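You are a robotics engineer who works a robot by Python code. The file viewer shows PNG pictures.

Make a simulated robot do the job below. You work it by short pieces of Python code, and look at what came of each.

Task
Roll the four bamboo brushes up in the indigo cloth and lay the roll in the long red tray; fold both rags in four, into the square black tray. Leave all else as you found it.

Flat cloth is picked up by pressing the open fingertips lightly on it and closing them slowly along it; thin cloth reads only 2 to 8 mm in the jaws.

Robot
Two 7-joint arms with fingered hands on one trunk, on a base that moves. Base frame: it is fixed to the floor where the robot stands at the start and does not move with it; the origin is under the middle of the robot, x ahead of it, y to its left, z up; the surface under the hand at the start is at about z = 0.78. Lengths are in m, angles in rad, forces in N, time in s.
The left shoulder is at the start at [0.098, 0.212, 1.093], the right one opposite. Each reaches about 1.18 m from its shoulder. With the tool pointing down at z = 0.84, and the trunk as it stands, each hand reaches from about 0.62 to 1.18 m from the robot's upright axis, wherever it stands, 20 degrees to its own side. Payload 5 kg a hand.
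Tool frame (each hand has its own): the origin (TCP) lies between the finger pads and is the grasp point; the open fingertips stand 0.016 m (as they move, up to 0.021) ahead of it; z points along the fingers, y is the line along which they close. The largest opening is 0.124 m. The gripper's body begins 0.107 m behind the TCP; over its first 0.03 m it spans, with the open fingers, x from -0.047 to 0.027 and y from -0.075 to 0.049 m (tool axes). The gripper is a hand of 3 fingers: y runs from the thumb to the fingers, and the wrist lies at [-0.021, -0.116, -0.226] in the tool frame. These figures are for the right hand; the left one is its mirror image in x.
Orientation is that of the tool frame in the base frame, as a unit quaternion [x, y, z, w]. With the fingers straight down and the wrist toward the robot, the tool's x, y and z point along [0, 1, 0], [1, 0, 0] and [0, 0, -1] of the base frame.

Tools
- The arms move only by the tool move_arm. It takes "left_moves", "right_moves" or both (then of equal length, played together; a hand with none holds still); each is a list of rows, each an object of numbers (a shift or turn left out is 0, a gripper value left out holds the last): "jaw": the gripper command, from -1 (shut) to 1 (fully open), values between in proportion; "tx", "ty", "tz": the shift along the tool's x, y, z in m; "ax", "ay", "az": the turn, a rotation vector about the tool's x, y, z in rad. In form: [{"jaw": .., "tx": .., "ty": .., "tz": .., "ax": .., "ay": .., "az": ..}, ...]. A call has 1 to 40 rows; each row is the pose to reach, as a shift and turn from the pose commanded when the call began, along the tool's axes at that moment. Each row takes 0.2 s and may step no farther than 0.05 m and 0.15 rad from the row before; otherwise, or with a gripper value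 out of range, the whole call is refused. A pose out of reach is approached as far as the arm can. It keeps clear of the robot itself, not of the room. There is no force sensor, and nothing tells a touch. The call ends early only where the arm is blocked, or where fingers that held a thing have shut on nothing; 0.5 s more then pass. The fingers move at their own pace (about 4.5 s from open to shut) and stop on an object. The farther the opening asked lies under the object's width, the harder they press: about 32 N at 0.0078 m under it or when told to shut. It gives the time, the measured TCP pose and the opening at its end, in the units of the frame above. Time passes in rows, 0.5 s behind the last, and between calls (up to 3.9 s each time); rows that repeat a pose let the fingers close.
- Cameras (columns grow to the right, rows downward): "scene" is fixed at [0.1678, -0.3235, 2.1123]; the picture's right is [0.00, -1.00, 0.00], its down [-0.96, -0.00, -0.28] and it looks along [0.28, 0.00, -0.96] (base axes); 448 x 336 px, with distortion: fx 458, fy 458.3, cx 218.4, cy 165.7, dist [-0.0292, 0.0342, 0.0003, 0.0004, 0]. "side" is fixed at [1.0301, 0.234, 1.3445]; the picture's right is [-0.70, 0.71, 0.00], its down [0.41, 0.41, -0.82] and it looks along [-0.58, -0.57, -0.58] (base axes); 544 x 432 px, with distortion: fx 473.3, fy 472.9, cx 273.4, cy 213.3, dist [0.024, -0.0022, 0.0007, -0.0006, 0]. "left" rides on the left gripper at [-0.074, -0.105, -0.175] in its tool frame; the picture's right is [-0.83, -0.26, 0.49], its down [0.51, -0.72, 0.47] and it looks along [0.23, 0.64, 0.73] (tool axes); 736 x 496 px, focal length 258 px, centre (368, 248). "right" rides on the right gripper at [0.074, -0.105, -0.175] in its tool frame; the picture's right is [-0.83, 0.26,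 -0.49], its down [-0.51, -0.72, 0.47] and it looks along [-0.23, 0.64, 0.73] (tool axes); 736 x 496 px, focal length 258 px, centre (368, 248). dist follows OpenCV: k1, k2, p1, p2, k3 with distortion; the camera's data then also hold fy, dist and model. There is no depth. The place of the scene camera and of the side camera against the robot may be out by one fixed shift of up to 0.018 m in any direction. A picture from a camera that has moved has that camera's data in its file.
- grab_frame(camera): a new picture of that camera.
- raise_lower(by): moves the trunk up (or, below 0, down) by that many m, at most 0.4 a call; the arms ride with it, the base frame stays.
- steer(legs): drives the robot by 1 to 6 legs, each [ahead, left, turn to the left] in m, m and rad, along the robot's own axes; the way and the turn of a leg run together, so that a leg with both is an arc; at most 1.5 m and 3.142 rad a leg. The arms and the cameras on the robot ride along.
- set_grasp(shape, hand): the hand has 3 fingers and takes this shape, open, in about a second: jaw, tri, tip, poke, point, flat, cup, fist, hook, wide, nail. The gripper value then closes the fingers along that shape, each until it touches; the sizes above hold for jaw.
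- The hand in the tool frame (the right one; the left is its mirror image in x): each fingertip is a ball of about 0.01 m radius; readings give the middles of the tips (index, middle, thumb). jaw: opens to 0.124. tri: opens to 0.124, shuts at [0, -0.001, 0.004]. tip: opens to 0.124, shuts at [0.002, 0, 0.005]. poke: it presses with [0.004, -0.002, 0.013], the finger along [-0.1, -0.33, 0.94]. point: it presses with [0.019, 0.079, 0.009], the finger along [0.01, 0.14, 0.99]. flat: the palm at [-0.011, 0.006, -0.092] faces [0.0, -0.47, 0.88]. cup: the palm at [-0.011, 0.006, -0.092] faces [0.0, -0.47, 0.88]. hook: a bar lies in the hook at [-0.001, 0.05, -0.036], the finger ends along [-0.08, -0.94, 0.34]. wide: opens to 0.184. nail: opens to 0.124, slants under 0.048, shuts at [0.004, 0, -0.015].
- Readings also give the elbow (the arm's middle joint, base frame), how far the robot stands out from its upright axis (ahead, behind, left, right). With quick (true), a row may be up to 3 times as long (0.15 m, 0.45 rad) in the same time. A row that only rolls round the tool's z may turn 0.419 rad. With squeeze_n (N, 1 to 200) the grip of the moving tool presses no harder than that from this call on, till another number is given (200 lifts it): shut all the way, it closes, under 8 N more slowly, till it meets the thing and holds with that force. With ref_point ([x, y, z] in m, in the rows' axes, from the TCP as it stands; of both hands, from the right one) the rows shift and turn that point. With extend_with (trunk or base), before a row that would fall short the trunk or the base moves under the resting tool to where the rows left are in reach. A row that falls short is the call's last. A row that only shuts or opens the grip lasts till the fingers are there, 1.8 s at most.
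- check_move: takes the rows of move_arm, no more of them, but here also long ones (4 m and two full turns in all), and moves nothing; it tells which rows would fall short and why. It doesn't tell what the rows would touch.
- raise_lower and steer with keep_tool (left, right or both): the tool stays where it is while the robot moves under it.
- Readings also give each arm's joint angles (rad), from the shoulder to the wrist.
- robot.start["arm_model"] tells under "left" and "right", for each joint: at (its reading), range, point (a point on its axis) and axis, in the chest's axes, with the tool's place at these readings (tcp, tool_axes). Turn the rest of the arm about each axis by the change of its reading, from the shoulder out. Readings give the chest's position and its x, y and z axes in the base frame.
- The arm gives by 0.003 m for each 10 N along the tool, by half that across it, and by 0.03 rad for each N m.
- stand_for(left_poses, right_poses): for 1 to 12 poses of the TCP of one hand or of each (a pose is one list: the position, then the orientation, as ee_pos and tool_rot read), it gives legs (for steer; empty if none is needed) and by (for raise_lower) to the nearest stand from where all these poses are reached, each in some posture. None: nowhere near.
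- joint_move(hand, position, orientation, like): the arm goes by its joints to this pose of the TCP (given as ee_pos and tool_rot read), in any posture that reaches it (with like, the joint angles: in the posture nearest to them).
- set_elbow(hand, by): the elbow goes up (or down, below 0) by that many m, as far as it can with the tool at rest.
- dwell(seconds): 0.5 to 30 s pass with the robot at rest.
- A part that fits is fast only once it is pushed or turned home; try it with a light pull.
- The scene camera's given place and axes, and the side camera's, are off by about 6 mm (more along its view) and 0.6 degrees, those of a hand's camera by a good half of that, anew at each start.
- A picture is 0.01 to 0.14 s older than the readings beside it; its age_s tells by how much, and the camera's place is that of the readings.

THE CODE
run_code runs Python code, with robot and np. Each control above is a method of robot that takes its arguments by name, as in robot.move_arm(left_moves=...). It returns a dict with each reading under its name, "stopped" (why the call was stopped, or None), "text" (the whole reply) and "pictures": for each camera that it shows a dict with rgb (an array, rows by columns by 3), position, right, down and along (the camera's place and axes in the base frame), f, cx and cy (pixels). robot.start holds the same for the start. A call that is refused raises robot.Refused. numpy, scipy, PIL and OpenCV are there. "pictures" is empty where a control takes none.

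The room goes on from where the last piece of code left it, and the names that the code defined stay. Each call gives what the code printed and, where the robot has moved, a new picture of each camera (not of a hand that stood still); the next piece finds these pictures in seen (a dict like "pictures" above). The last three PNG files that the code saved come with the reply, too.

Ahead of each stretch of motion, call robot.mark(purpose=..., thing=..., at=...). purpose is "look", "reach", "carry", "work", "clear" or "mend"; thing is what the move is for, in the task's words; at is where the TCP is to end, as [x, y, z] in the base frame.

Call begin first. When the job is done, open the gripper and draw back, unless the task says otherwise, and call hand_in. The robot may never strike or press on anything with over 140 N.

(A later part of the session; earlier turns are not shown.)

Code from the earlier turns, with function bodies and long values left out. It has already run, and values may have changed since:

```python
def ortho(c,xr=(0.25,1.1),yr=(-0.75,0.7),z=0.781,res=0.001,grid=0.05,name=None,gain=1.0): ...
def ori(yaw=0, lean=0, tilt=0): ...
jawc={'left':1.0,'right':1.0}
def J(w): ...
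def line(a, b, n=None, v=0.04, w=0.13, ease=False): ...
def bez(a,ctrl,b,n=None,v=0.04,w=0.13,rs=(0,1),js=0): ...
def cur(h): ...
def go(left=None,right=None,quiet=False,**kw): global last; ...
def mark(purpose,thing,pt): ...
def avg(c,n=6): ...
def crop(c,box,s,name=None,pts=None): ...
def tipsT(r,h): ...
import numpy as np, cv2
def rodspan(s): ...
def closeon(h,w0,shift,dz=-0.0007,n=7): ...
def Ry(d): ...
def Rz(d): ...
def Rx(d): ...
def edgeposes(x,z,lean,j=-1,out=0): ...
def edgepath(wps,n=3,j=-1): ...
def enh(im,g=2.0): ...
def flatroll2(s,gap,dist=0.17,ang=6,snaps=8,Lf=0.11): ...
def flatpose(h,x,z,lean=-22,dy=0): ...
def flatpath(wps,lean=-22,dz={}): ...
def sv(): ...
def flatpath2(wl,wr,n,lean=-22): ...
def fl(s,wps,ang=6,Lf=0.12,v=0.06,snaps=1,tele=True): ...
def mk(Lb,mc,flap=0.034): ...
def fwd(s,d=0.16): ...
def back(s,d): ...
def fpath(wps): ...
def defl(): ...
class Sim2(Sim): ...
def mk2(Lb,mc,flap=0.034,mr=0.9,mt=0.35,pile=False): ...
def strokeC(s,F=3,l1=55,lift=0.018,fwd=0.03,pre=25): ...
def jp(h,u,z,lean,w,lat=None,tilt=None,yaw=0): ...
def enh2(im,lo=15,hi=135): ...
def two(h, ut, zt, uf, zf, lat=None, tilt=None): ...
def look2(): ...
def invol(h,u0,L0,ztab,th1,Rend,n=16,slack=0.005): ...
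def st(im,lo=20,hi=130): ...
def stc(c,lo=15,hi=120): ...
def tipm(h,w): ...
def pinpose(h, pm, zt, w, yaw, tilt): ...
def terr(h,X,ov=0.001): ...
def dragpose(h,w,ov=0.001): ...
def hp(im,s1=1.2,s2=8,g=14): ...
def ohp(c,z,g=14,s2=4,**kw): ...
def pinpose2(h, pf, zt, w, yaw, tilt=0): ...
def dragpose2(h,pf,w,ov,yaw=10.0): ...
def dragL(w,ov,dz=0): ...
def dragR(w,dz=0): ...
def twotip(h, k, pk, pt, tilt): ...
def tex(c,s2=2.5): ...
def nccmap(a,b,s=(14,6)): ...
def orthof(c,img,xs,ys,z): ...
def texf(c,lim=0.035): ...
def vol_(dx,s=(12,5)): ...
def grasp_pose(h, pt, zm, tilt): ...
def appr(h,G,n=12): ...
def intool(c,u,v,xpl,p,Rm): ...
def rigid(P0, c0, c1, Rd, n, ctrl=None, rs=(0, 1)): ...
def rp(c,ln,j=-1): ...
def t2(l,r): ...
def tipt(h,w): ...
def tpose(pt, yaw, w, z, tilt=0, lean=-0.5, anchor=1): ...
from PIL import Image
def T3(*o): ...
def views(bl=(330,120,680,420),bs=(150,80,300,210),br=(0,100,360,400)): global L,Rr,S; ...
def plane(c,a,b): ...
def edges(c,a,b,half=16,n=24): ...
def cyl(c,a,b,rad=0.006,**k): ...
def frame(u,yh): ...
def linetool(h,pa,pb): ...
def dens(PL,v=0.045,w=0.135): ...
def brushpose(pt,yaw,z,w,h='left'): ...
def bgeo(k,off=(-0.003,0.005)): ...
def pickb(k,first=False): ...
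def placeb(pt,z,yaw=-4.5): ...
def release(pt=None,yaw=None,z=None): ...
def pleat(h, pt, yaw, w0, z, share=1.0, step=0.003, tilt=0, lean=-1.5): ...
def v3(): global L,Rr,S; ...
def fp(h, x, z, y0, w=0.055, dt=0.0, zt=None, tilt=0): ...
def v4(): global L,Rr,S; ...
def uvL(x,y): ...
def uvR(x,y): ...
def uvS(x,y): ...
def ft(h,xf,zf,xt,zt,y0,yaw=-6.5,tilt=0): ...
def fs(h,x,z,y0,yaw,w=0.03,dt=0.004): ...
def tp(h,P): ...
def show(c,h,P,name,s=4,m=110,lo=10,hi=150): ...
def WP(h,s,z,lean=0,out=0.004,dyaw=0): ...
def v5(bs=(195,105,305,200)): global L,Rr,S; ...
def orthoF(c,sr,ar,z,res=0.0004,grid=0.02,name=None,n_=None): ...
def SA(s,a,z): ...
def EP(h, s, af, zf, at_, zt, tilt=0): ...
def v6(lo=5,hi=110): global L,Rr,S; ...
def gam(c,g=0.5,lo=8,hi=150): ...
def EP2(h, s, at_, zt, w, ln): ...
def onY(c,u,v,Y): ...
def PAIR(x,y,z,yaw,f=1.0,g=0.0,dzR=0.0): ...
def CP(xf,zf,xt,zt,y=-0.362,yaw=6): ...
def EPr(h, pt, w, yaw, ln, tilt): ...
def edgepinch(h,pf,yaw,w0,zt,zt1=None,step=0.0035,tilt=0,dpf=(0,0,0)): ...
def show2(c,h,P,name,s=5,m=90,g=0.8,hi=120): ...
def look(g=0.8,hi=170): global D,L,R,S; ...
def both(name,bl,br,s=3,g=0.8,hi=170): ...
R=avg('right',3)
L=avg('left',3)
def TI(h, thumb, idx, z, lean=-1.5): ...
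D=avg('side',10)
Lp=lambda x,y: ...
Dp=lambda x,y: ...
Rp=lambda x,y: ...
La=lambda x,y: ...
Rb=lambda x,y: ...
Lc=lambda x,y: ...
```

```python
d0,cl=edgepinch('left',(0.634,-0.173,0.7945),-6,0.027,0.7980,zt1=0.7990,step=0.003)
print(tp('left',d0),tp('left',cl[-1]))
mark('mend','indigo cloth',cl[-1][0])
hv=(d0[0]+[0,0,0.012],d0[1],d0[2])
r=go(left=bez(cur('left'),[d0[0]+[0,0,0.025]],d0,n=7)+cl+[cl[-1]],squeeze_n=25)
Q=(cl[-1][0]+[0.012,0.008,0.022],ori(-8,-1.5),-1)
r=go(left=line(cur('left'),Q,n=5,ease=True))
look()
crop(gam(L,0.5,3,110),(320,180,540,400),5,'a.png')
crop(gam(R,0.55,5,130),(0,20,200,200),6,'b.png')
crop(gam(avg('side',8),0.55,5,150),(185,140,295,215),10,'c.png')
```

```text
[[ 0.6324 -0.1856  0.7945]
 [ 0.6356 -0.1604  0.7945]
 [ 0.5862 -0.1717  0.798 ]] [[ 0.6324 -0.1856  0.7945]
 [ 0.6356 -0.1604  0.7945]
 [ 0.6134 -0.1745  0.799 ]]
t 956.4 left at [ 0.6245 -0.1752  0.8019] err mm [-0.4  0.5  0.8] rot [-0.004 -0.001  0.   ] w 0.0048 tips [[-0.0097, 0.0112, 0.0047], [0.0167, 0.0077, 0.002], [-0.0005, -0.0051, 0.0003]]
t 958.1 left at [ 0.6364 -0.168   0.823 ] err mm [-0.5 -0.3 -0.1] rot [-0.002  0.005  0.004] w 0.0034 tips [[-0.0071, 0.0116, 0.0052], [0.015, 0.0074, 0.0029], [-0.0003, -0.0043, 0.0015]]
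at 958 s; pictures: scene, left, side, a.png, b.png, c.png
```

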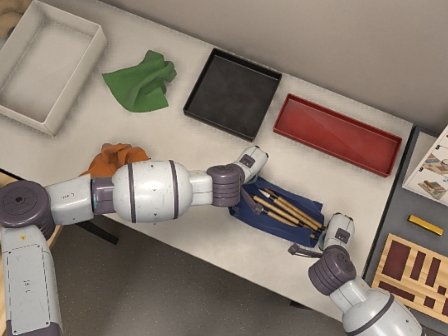

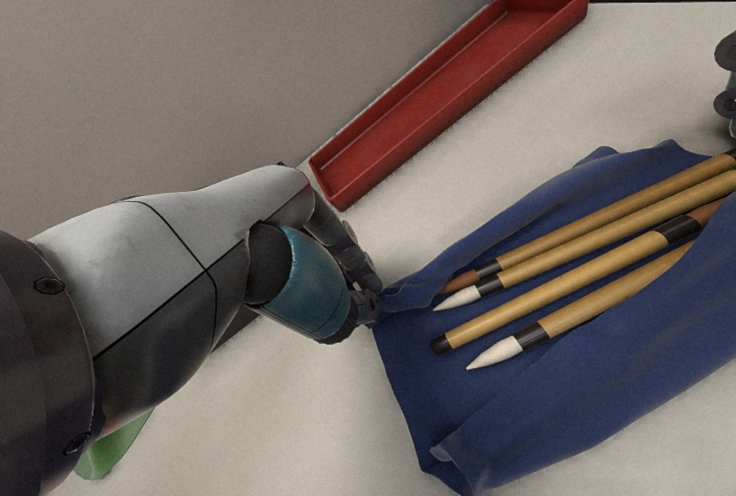

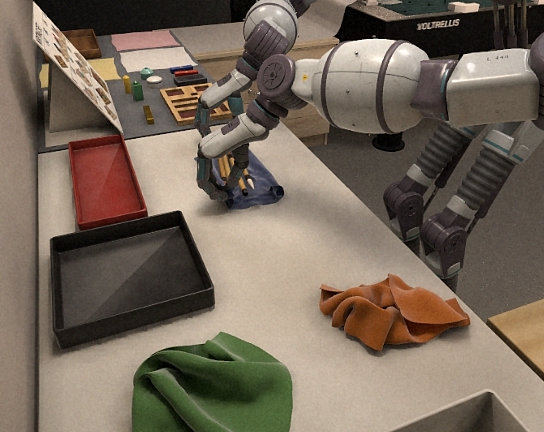

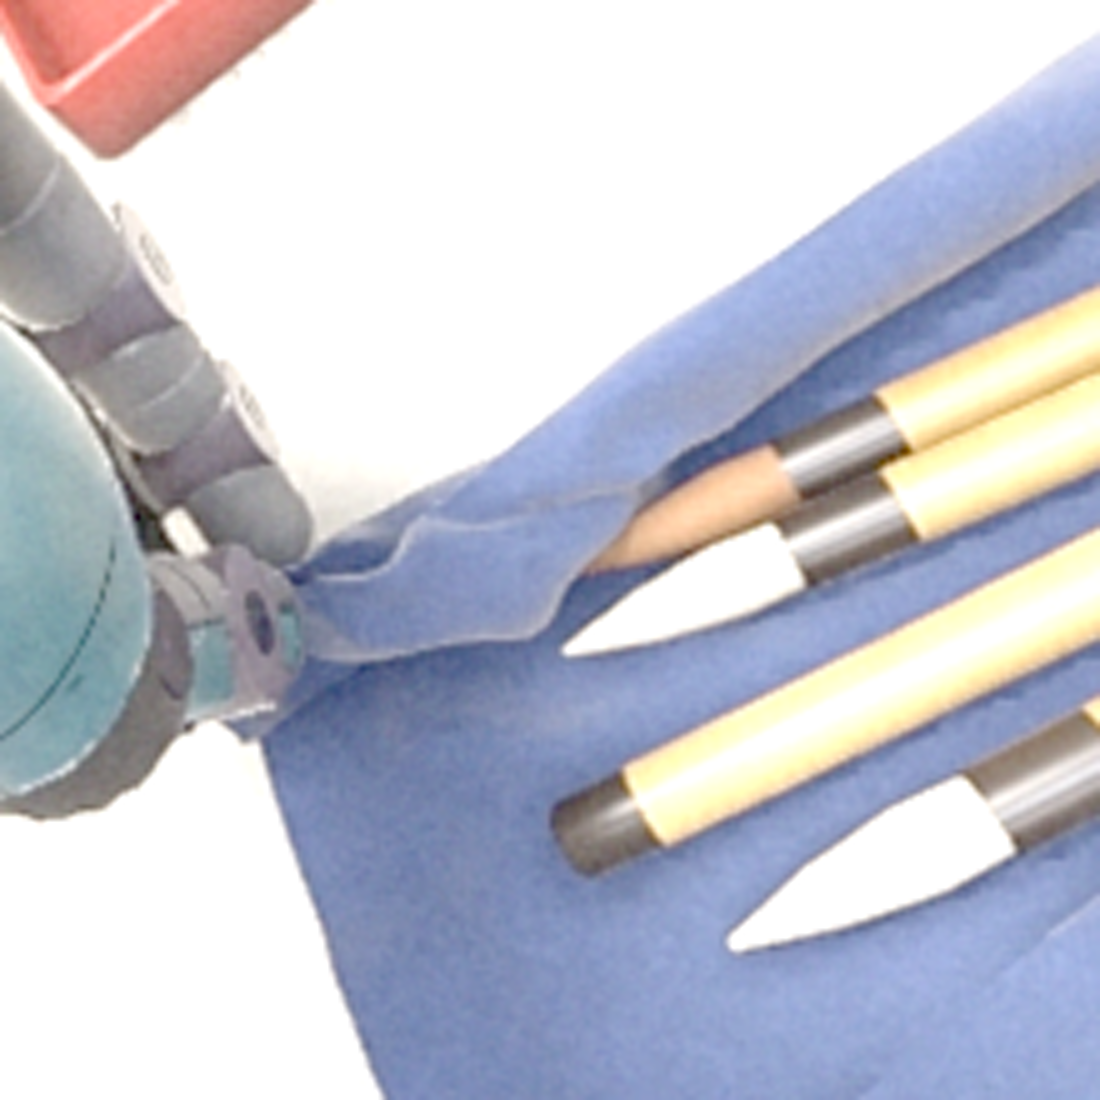

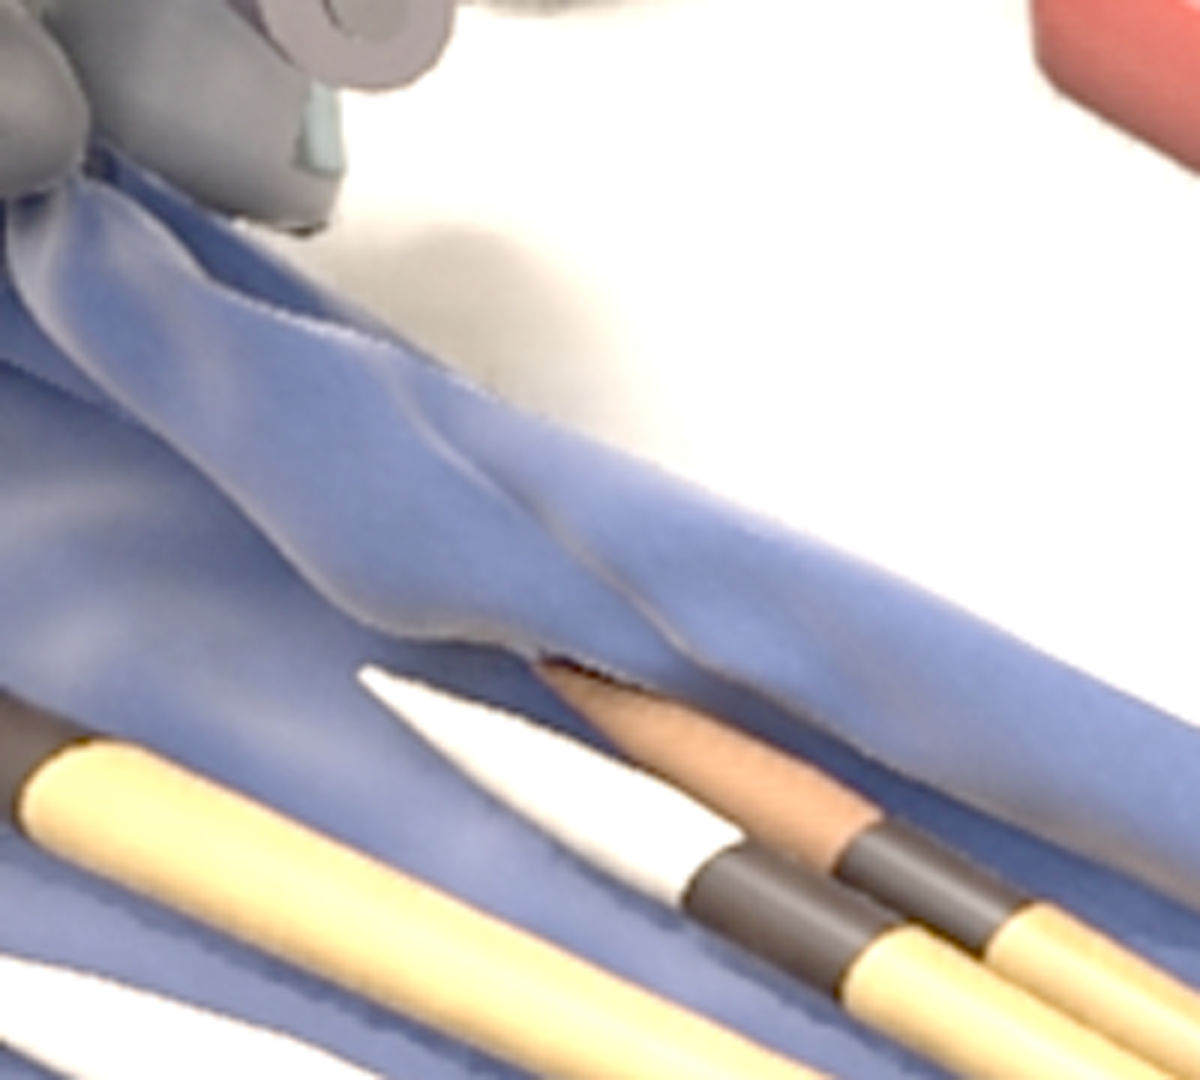

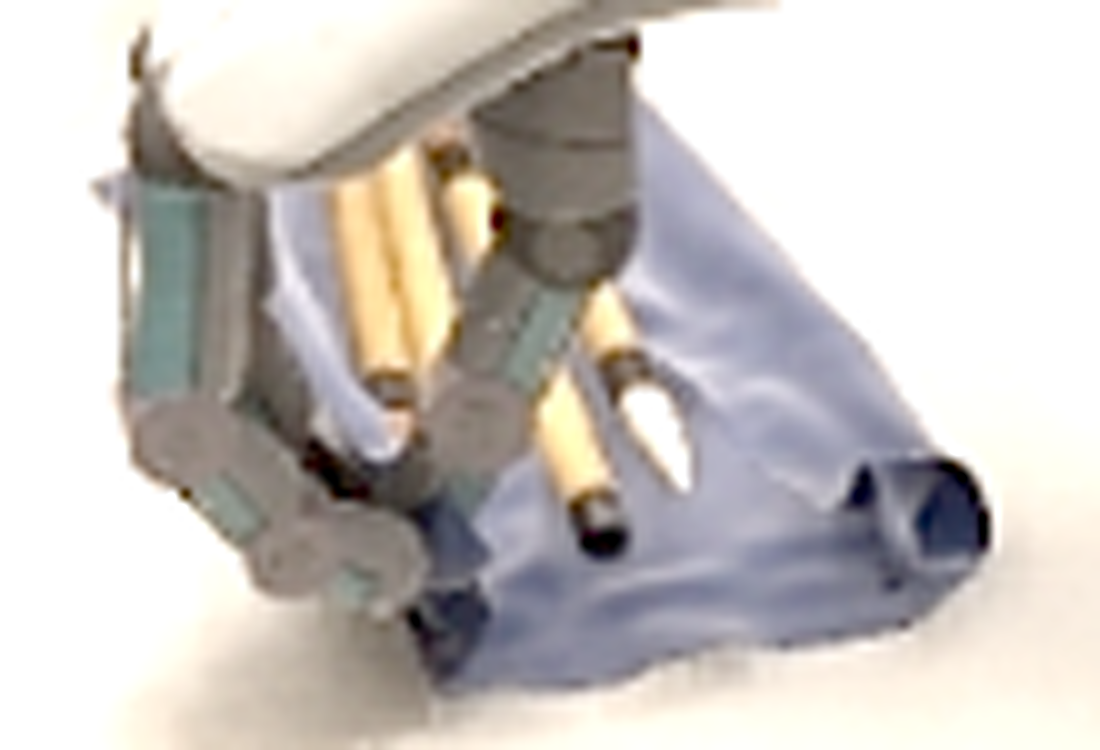

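```python
Q=(np.array([0.678,-0.160,0.815]),ori(-8,8),-1)
mark('mend','indigo cloth',Q[0])
r=go(left=bez(cur('left'),[[0.66,-0.16,0.83]],Q,n=6))
look()
a=ortho(gam(L,0.6,5,150),(0.48,0.71),(-0.47,-0.11),0.7935,0.00035,0.02)
b=ortho(gam(R,0.6,5,150),(0.48,0.71),(-0.47,-0.11),0.791,0.00035,0.02)
Image.fromarray(np.vstack([a,b])).save('a.png')
crop(gam(avg('side',8),0.55,5,150),(175,140,295,215),9,'c.png');
```

```text
t 959.9 left at [ 0.6777 -0.1602  0.8159] err mm [-0.3 -0.2  0.9] rot [-0.001  0.001  0.002] w 0.0034 tips [[-0.0071, 0.0116, 0.0052], [0.015, 0.0074, 0.0029], [-0.0003, -0.0043, 0.0015]]
at 960 s; pictures: scene, left, side, a.png, c.png
```

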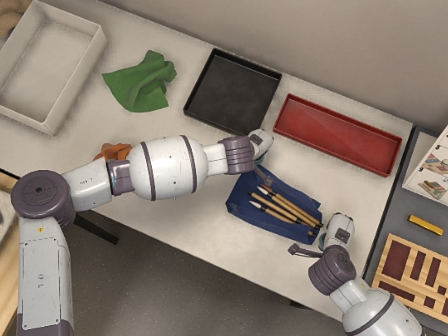

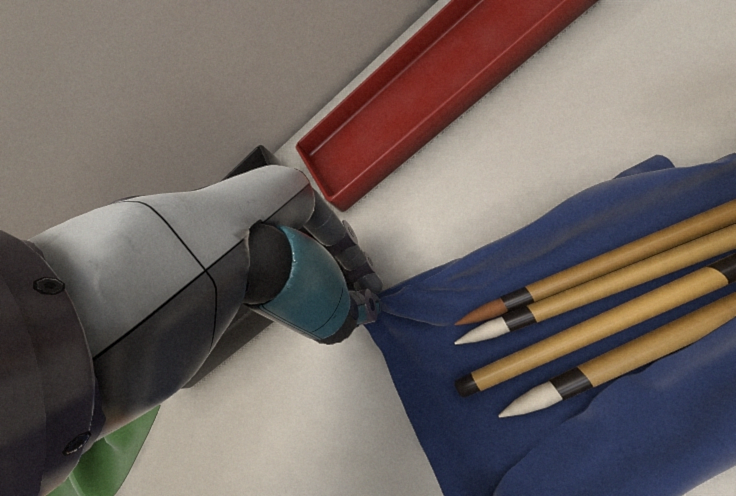

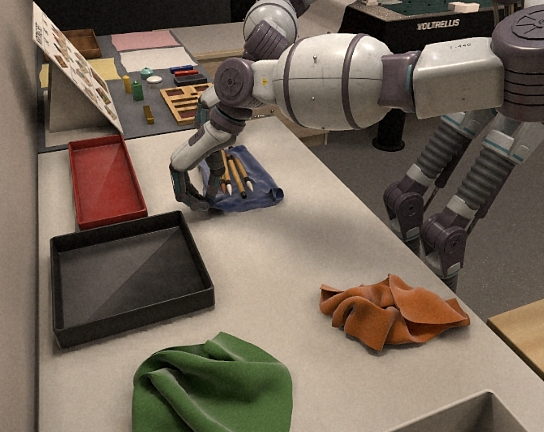

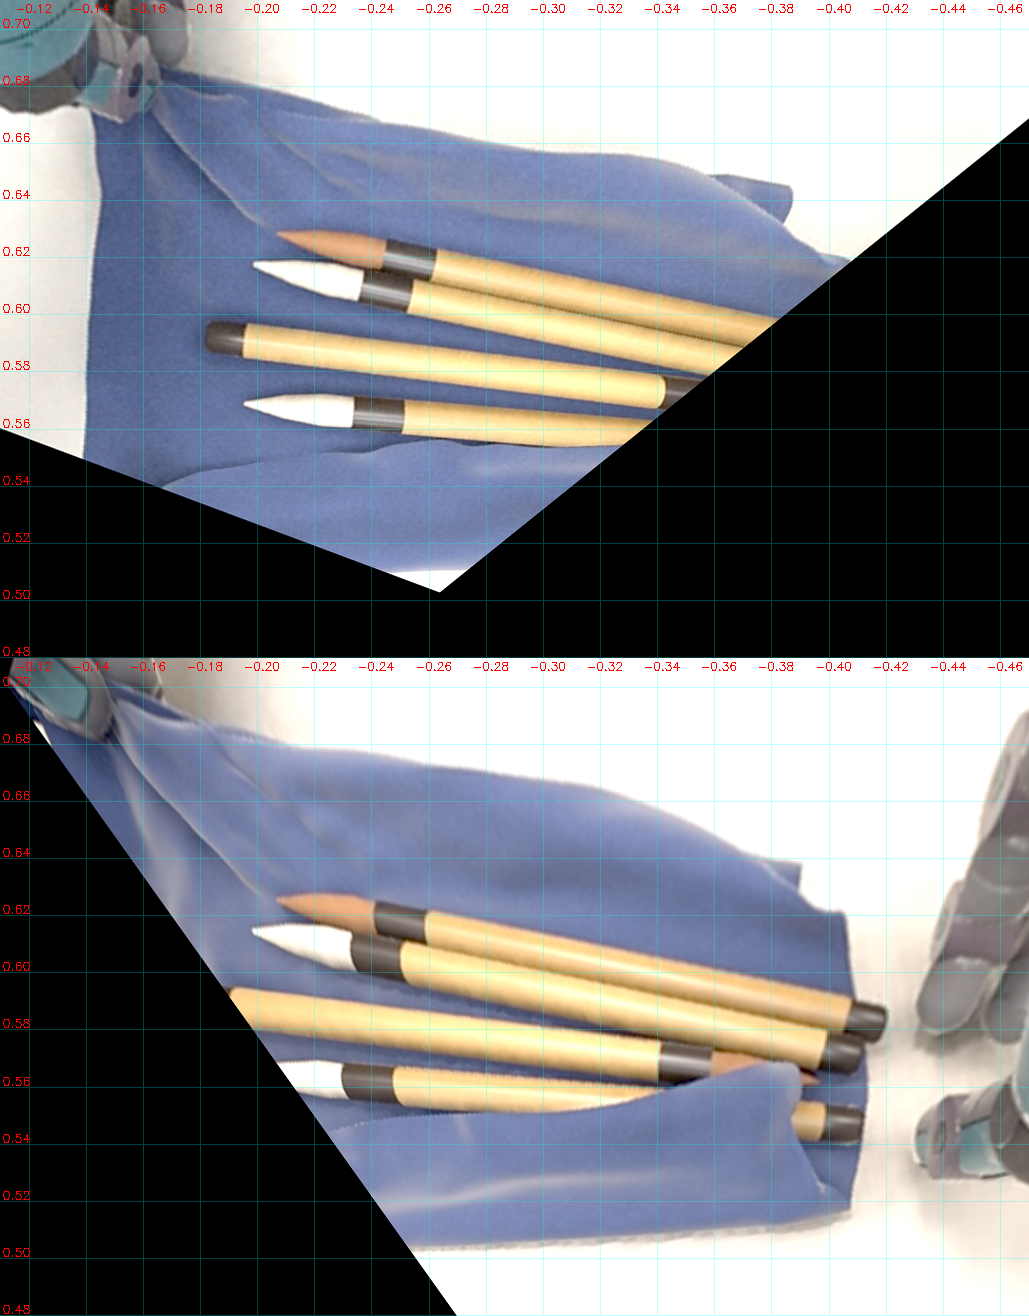

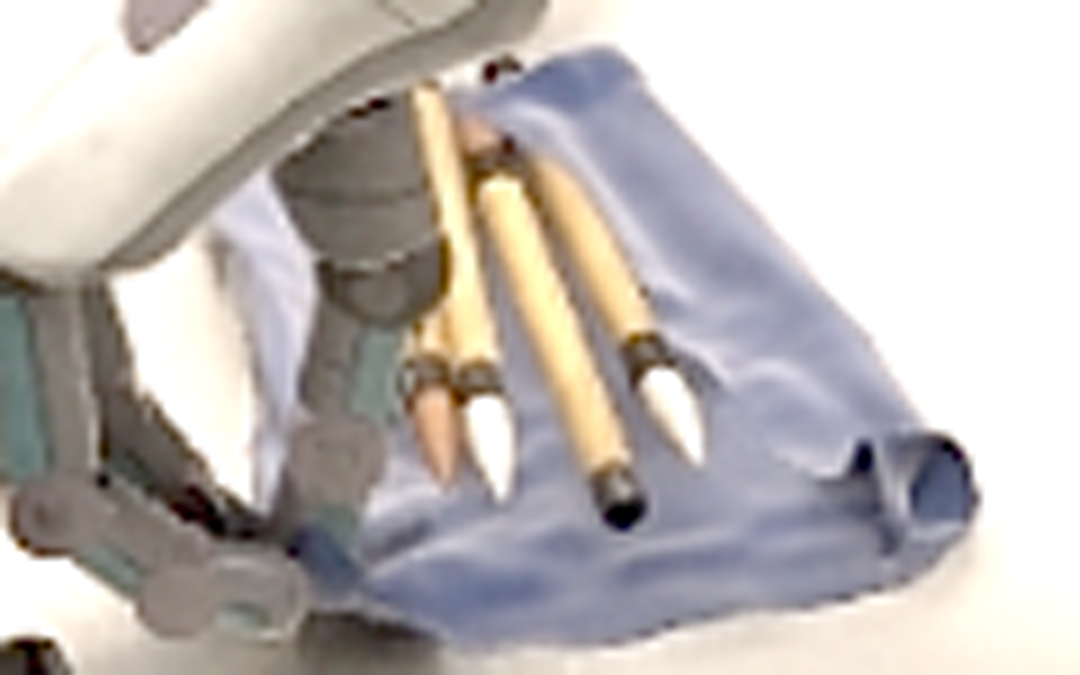

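```python
mark('mend','bamboo brushes',[0.572,-0.407,0.80])
H=(np.array([0.535,-0.425,0.832]),ori(5,-1.5),cur('right')[2])
r=go(right=bez(cur('right'),[cur('right')[0]+[0,0,0.025]],H,n=4),quiet=True)
r=robot.set_grasp(shape='poke',hand='right');last=r;jawc['right']=1.0
print(r['right_fingertips'])
PK=np.array(r['right_fingertips'][0])
def pk(x,y,z=0.7962,yaw=5,lean=-1.5):
    Rm=ori(yaw,lean);return (np.array([x,y,z])-Rm@PK,Rm,1.0)
S0=pk(0.5285,-0.409,0.7965);S1=pk(0.572,-0.406)
r=go(right=bez(cur('right'),[S0[0]+[0,0,0.018]],S0,n=4)+line(S0,S1,n=9))
print(tipsT(r,'right'))
look()
a=ortho(gam(L,0.6,5,150),(0.48,0.71),(-0.47,-0.11),0.7935,0.00035,0.02)
b=ortho(gam(R,0.6,5,150),(0.48,0.71),(-0.47,-0.11),0.791,0.00035,0.02)
Image.fromarray(np.vstack([a,b])).save('a.png')
```

```text
[[0.0025, 0.0101, 0.0058], [-0.0132, -0.0041, -0.0542], [0.0145, -0.0006, -0.0448]]
t 965.9 right at [ 0.562  -0.4095  0.8018] err mm [-0.  -0.1  0.1] rot [ 0.001  0.003 -0.005] w 0.0 tips [[0.0044, 0.0008, 0.0043], [-0.0133, -0.0041, -0.0567], [0.007, -0.005, -0.0504]]
[[ 0.5625 -0.405   0.7975]
 [ 0.5577 -0.4232  0.8584]
 [ 0.5553 -0.403   0.8521]]
at 966 s; pictures: scene, right, side, a.png
```

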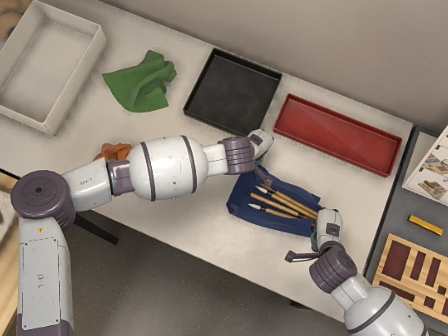

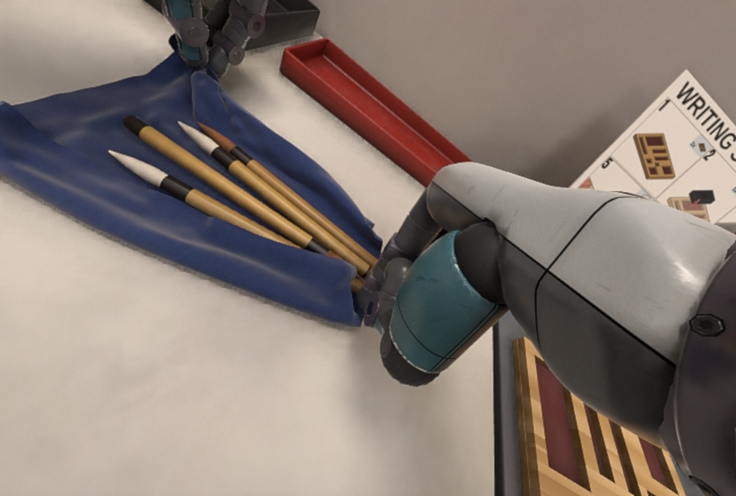

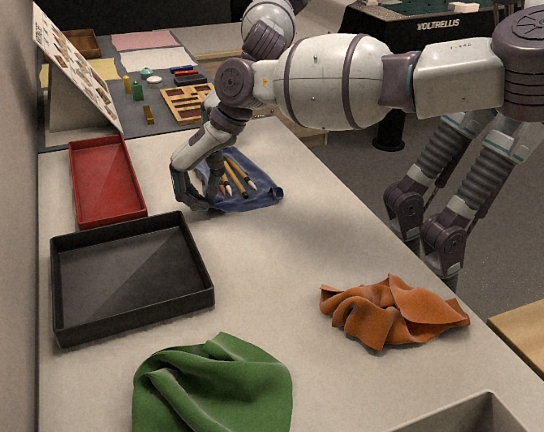

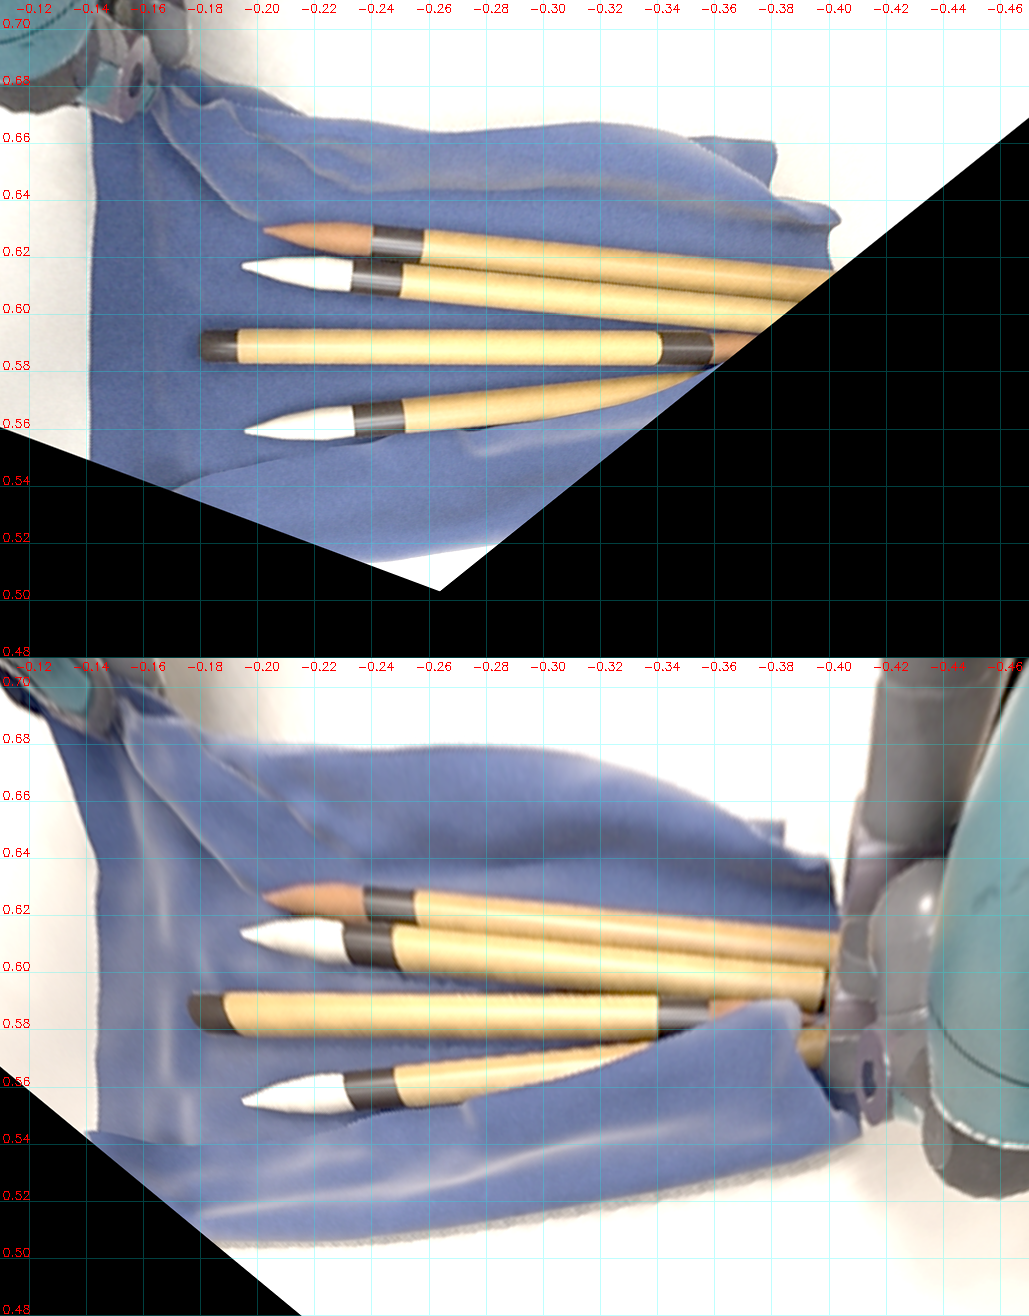

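```python
PK=np.array([0.0044,0.0008,0.0043])
c=cur('right');a0=pk(0.6065,-0.432);a1=pk(0.6095,-0.389)
mark('mend','bamboo brushes',a1[0])
r=go(right=bez(c,[c[0]+[0,-0.035,0.002],a0[0]+[-0.01,-0.012,0.001]],a0,n=6)+line(a0,a1,n=8))
print(tipsT(r,'right')[0])
look()
a=ortho(gam(L,0.6,5,150),(0.48,0.71),(-0.47,-0.11),0.7935,0.00035,0.02)
b=ortho(gam(R,0.6,5,150),(0.48,0.71),(-0.47,-0.11),0.791,0.00035,0.02)
Image.fromarray(np.vstack([a,b])).save('a.png')
```

```text
t 969.5 right at [ 0.6092 -0.3933  0.8002] err mm [ 0.2  0.2 -0.3] rot [ 0.001  0.003 -0.005] w 0.0 tips [[0.0044, 0.0008, 0.0043], [-0.0133, -0.0041, -0.0567], [0.007, -0.005, -0.0504]]
[ 0.6097 -0.3888  0.7959]
at 969 s; pictures: scene, right, side, a.png
```

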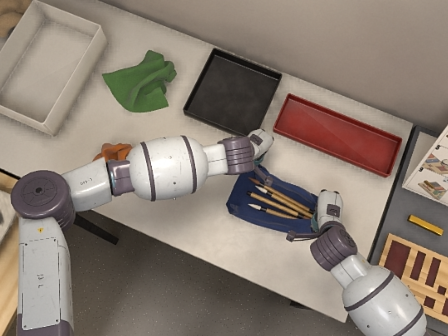

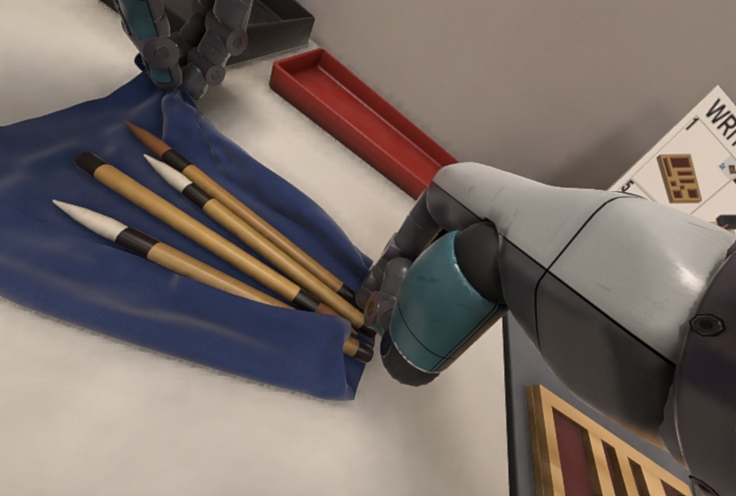

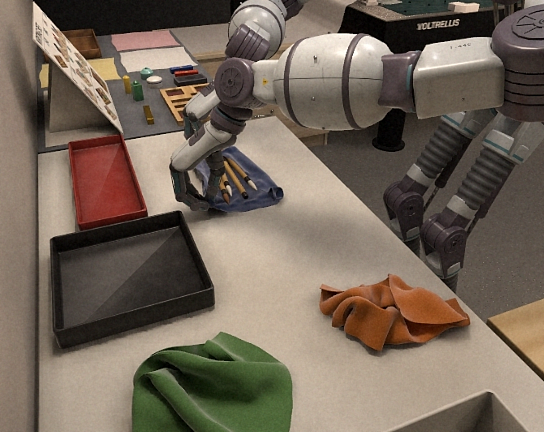

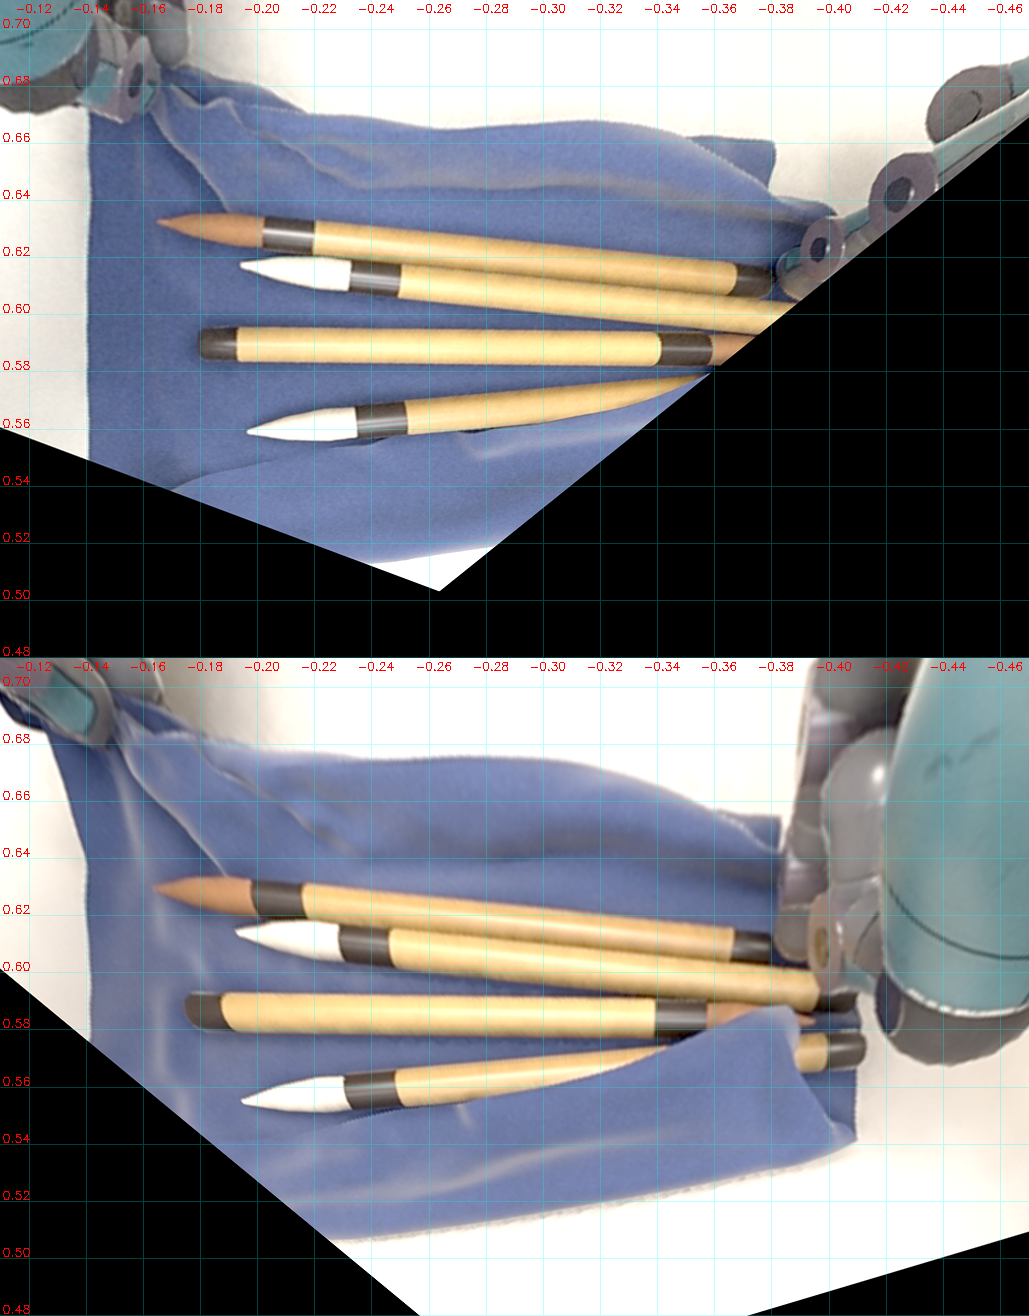

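```python
c=cur('right');b0=pk(0.5925,-0.424);b1_=pk(0.5945,-0.389);c0=pk(0.573,-0.427);c1=pk(0.5735,-0.390)
mark('mend','bamboo brushes',c1[0])
pl=bez(c,[c[0]+[0.002,-0.04,0.001],b0[0]+[0.003,-0.012,0]],b0,n=5)+line(b0,b1_,n=7)+bez(b1_,[b1_[0]+[0.002,-0.043,0.001],c0[0]+[0.003,-0.012,0]],c0,n=5)+line(c0,c1,n=7)
r=go(right=pl)
look()
a=ortho(gam(L,0.6,5,150),(0.48,0.71),(-0.47,-0.11),0.7935,0.00035,0.02)
b=ortho(gam(R,0.6,5,150),(0.48,0.71),(-0.47,-0.11),0.791,0.00035,0.02)
Image.fromarray(np.vstack([a,b])).save('a.png')
```

```text
t 974.6 right at [ 0.5731 -0.3942  0.7999] err mm [ 0.1  0.2 -0.6] rot [-0.002  0.003 -0.005] w 0.0 tips [[0.0044, 0.0008, 0.0043], [-0.0133, -0.0041, -0.0567], [0.007, -0.005, -0.0504]]
at 975 s; pictures: scene, right, side, a.png
```

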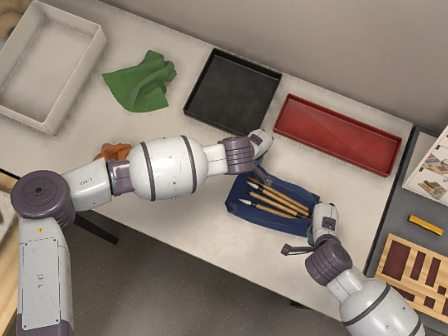

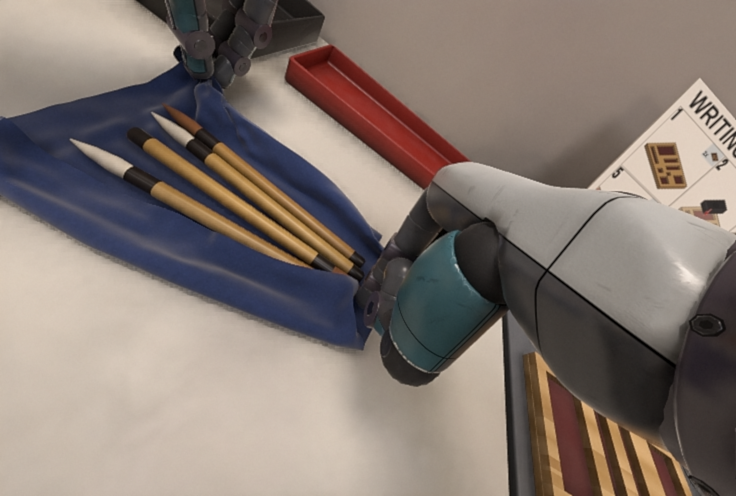

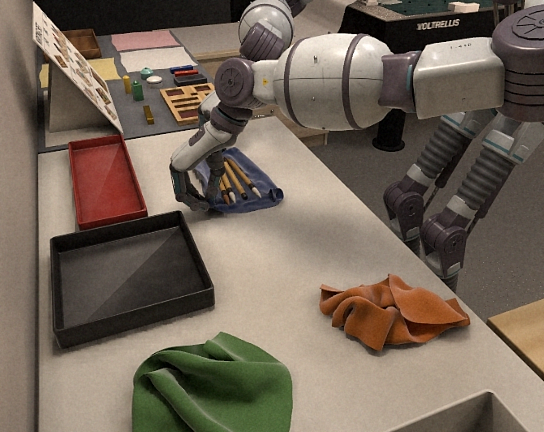

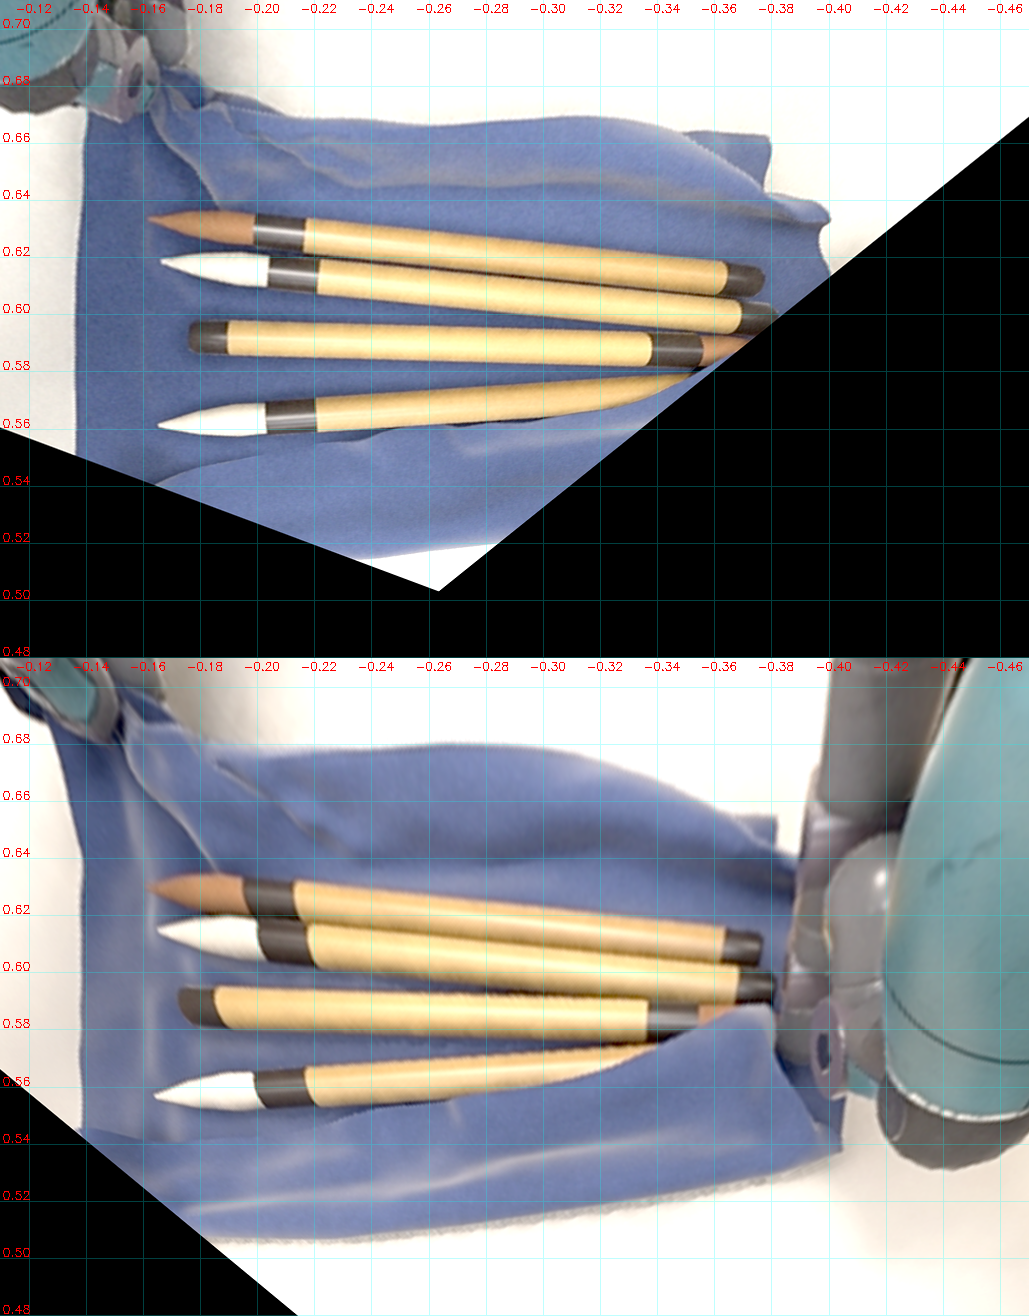

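```python
c=cur('right')
s0=pk(0.584,-0.366,0.8095);s1=pk(0.568,-0.366,0.8090);s2=pk(0.548,-0.367,0.8025);s3=pk(0.522,-0.368,0.8005)
mark('mend','indigo cloth',s3[0])
pl=bez(c,[c[0]+[0,-0.006,0.022],s0[0]+[0,-0.005,0.022]],s0,n=6)+line(s0,s1,n=3)+line(s1,s2,n=3)+line(s2,s3,n=4)
r=go(right=pl)
look()
b=ortho(gam(R,0.6,5,150),(0.46,0.71),(-0.47,-0.11),0.791,0.00035,0.02,name='a.png')
crop(gam(D,0.55,5,150),(175,130,305,215),9,'c.png');
```

```text
t 978.3 right at [ 0.5217 -0.3722  0.8045] err mm [ 0.2  0.2 -0.3] rot [-0.002  0.003 -0.005] w 0.0 tips [[0.0044, 0.0008, 0.0043], [-0.0133, -0.0041, -0.0567], [0.007, -0.005, -0.0504]]
at 978 s; pictures: scene, right, side, a.png, c.png
```

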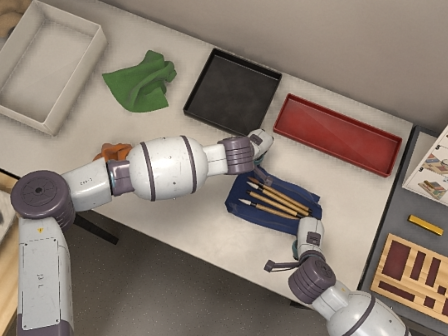

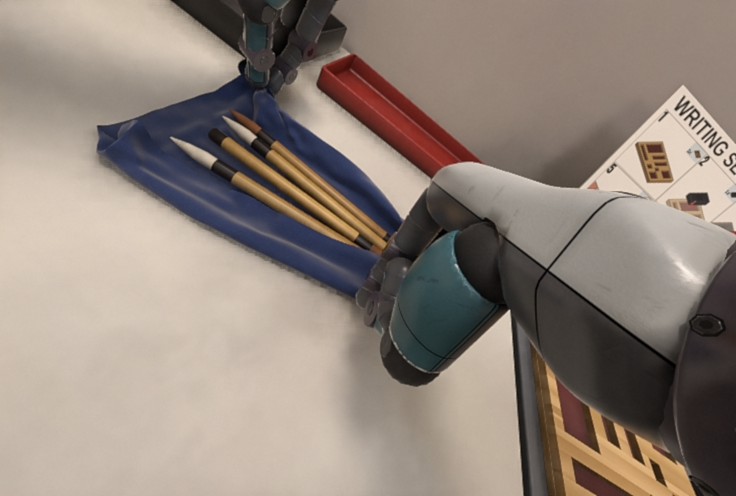

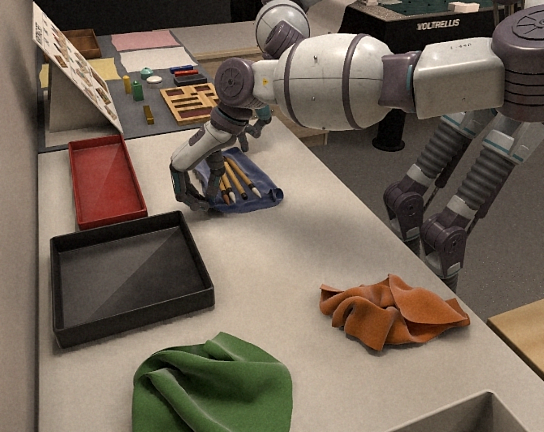

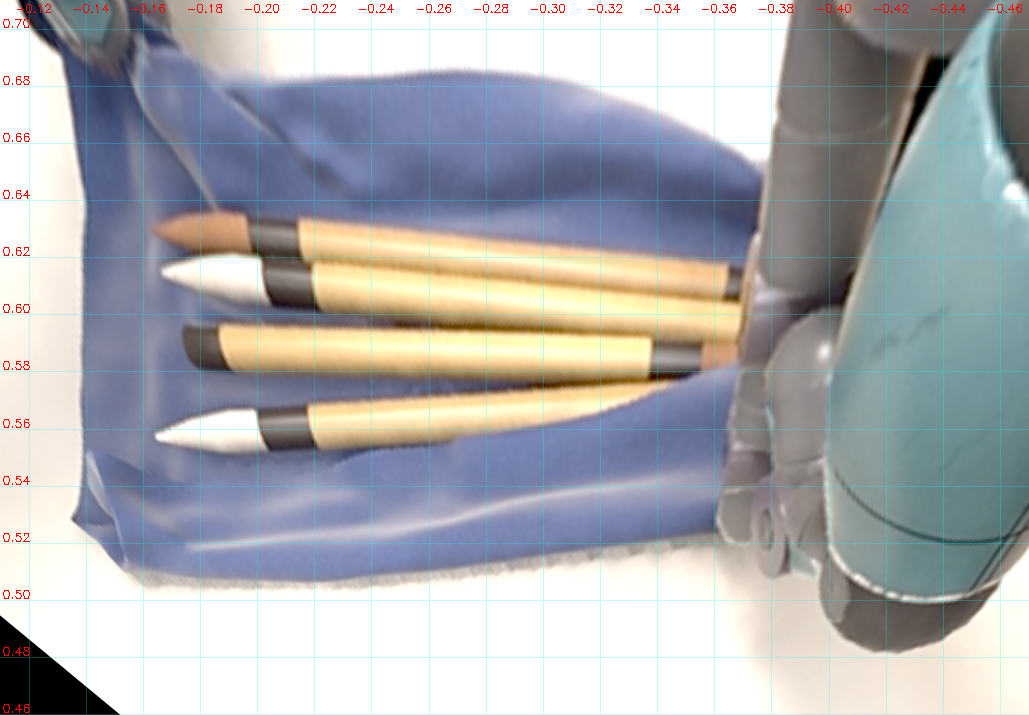

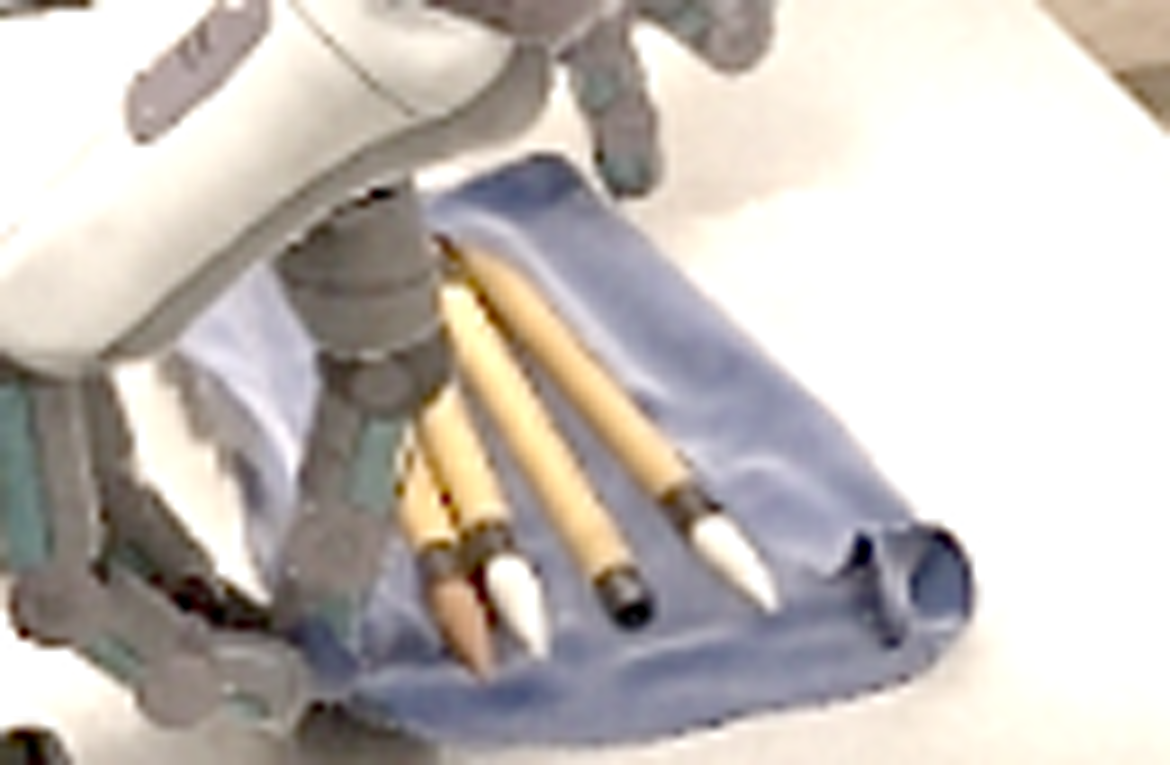

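```python
c=cur('right')
mark('mend','indigo cloth',[0.558,-0.385,0.805])
H1=(np.array([0.535,-0.395,0.845]),ori(35,-4),1.0)
r=go(right=bez(c,[c[0]+[0,0,0.03]],H1,n=5),quiet=True)
r=robot.set_grasp(shape='jaw',hand='right');last=r;jawc['right']=1.0
H=(np.array([0.556,-0.392,0.838]),ori(90,-15),J(0.032))
r=go(right=line(cur('right'),H,n=13,ease=True))
look()
crop(gam(R,0.55,5,140),(270,170,470,390),5,'a.png')
b=ortho(gam(R,0.6,5,150),(0.50,0.69),(-0.45,-0.27),0.80,0.0002,0.01,name='b.png')
crop(gam(L,0.55,3,130),(536,130,736,380),4,'c.png');
```

```text
t 983.9 right at [ 0.5568 -0.3916  0.8377] err mm [ 0.8  0.4 -0.3] rot [-0.001 -0.001  0.   ] w 0.0328 tips [[0.0084, 0.0251, 0.0045], [-0.0158, 0.0258, 0.0054], [-0.0007, -0.0283, 0.0029]]
at 984 s; pictures: scene, right, side, a.png, b.png, c.png
```

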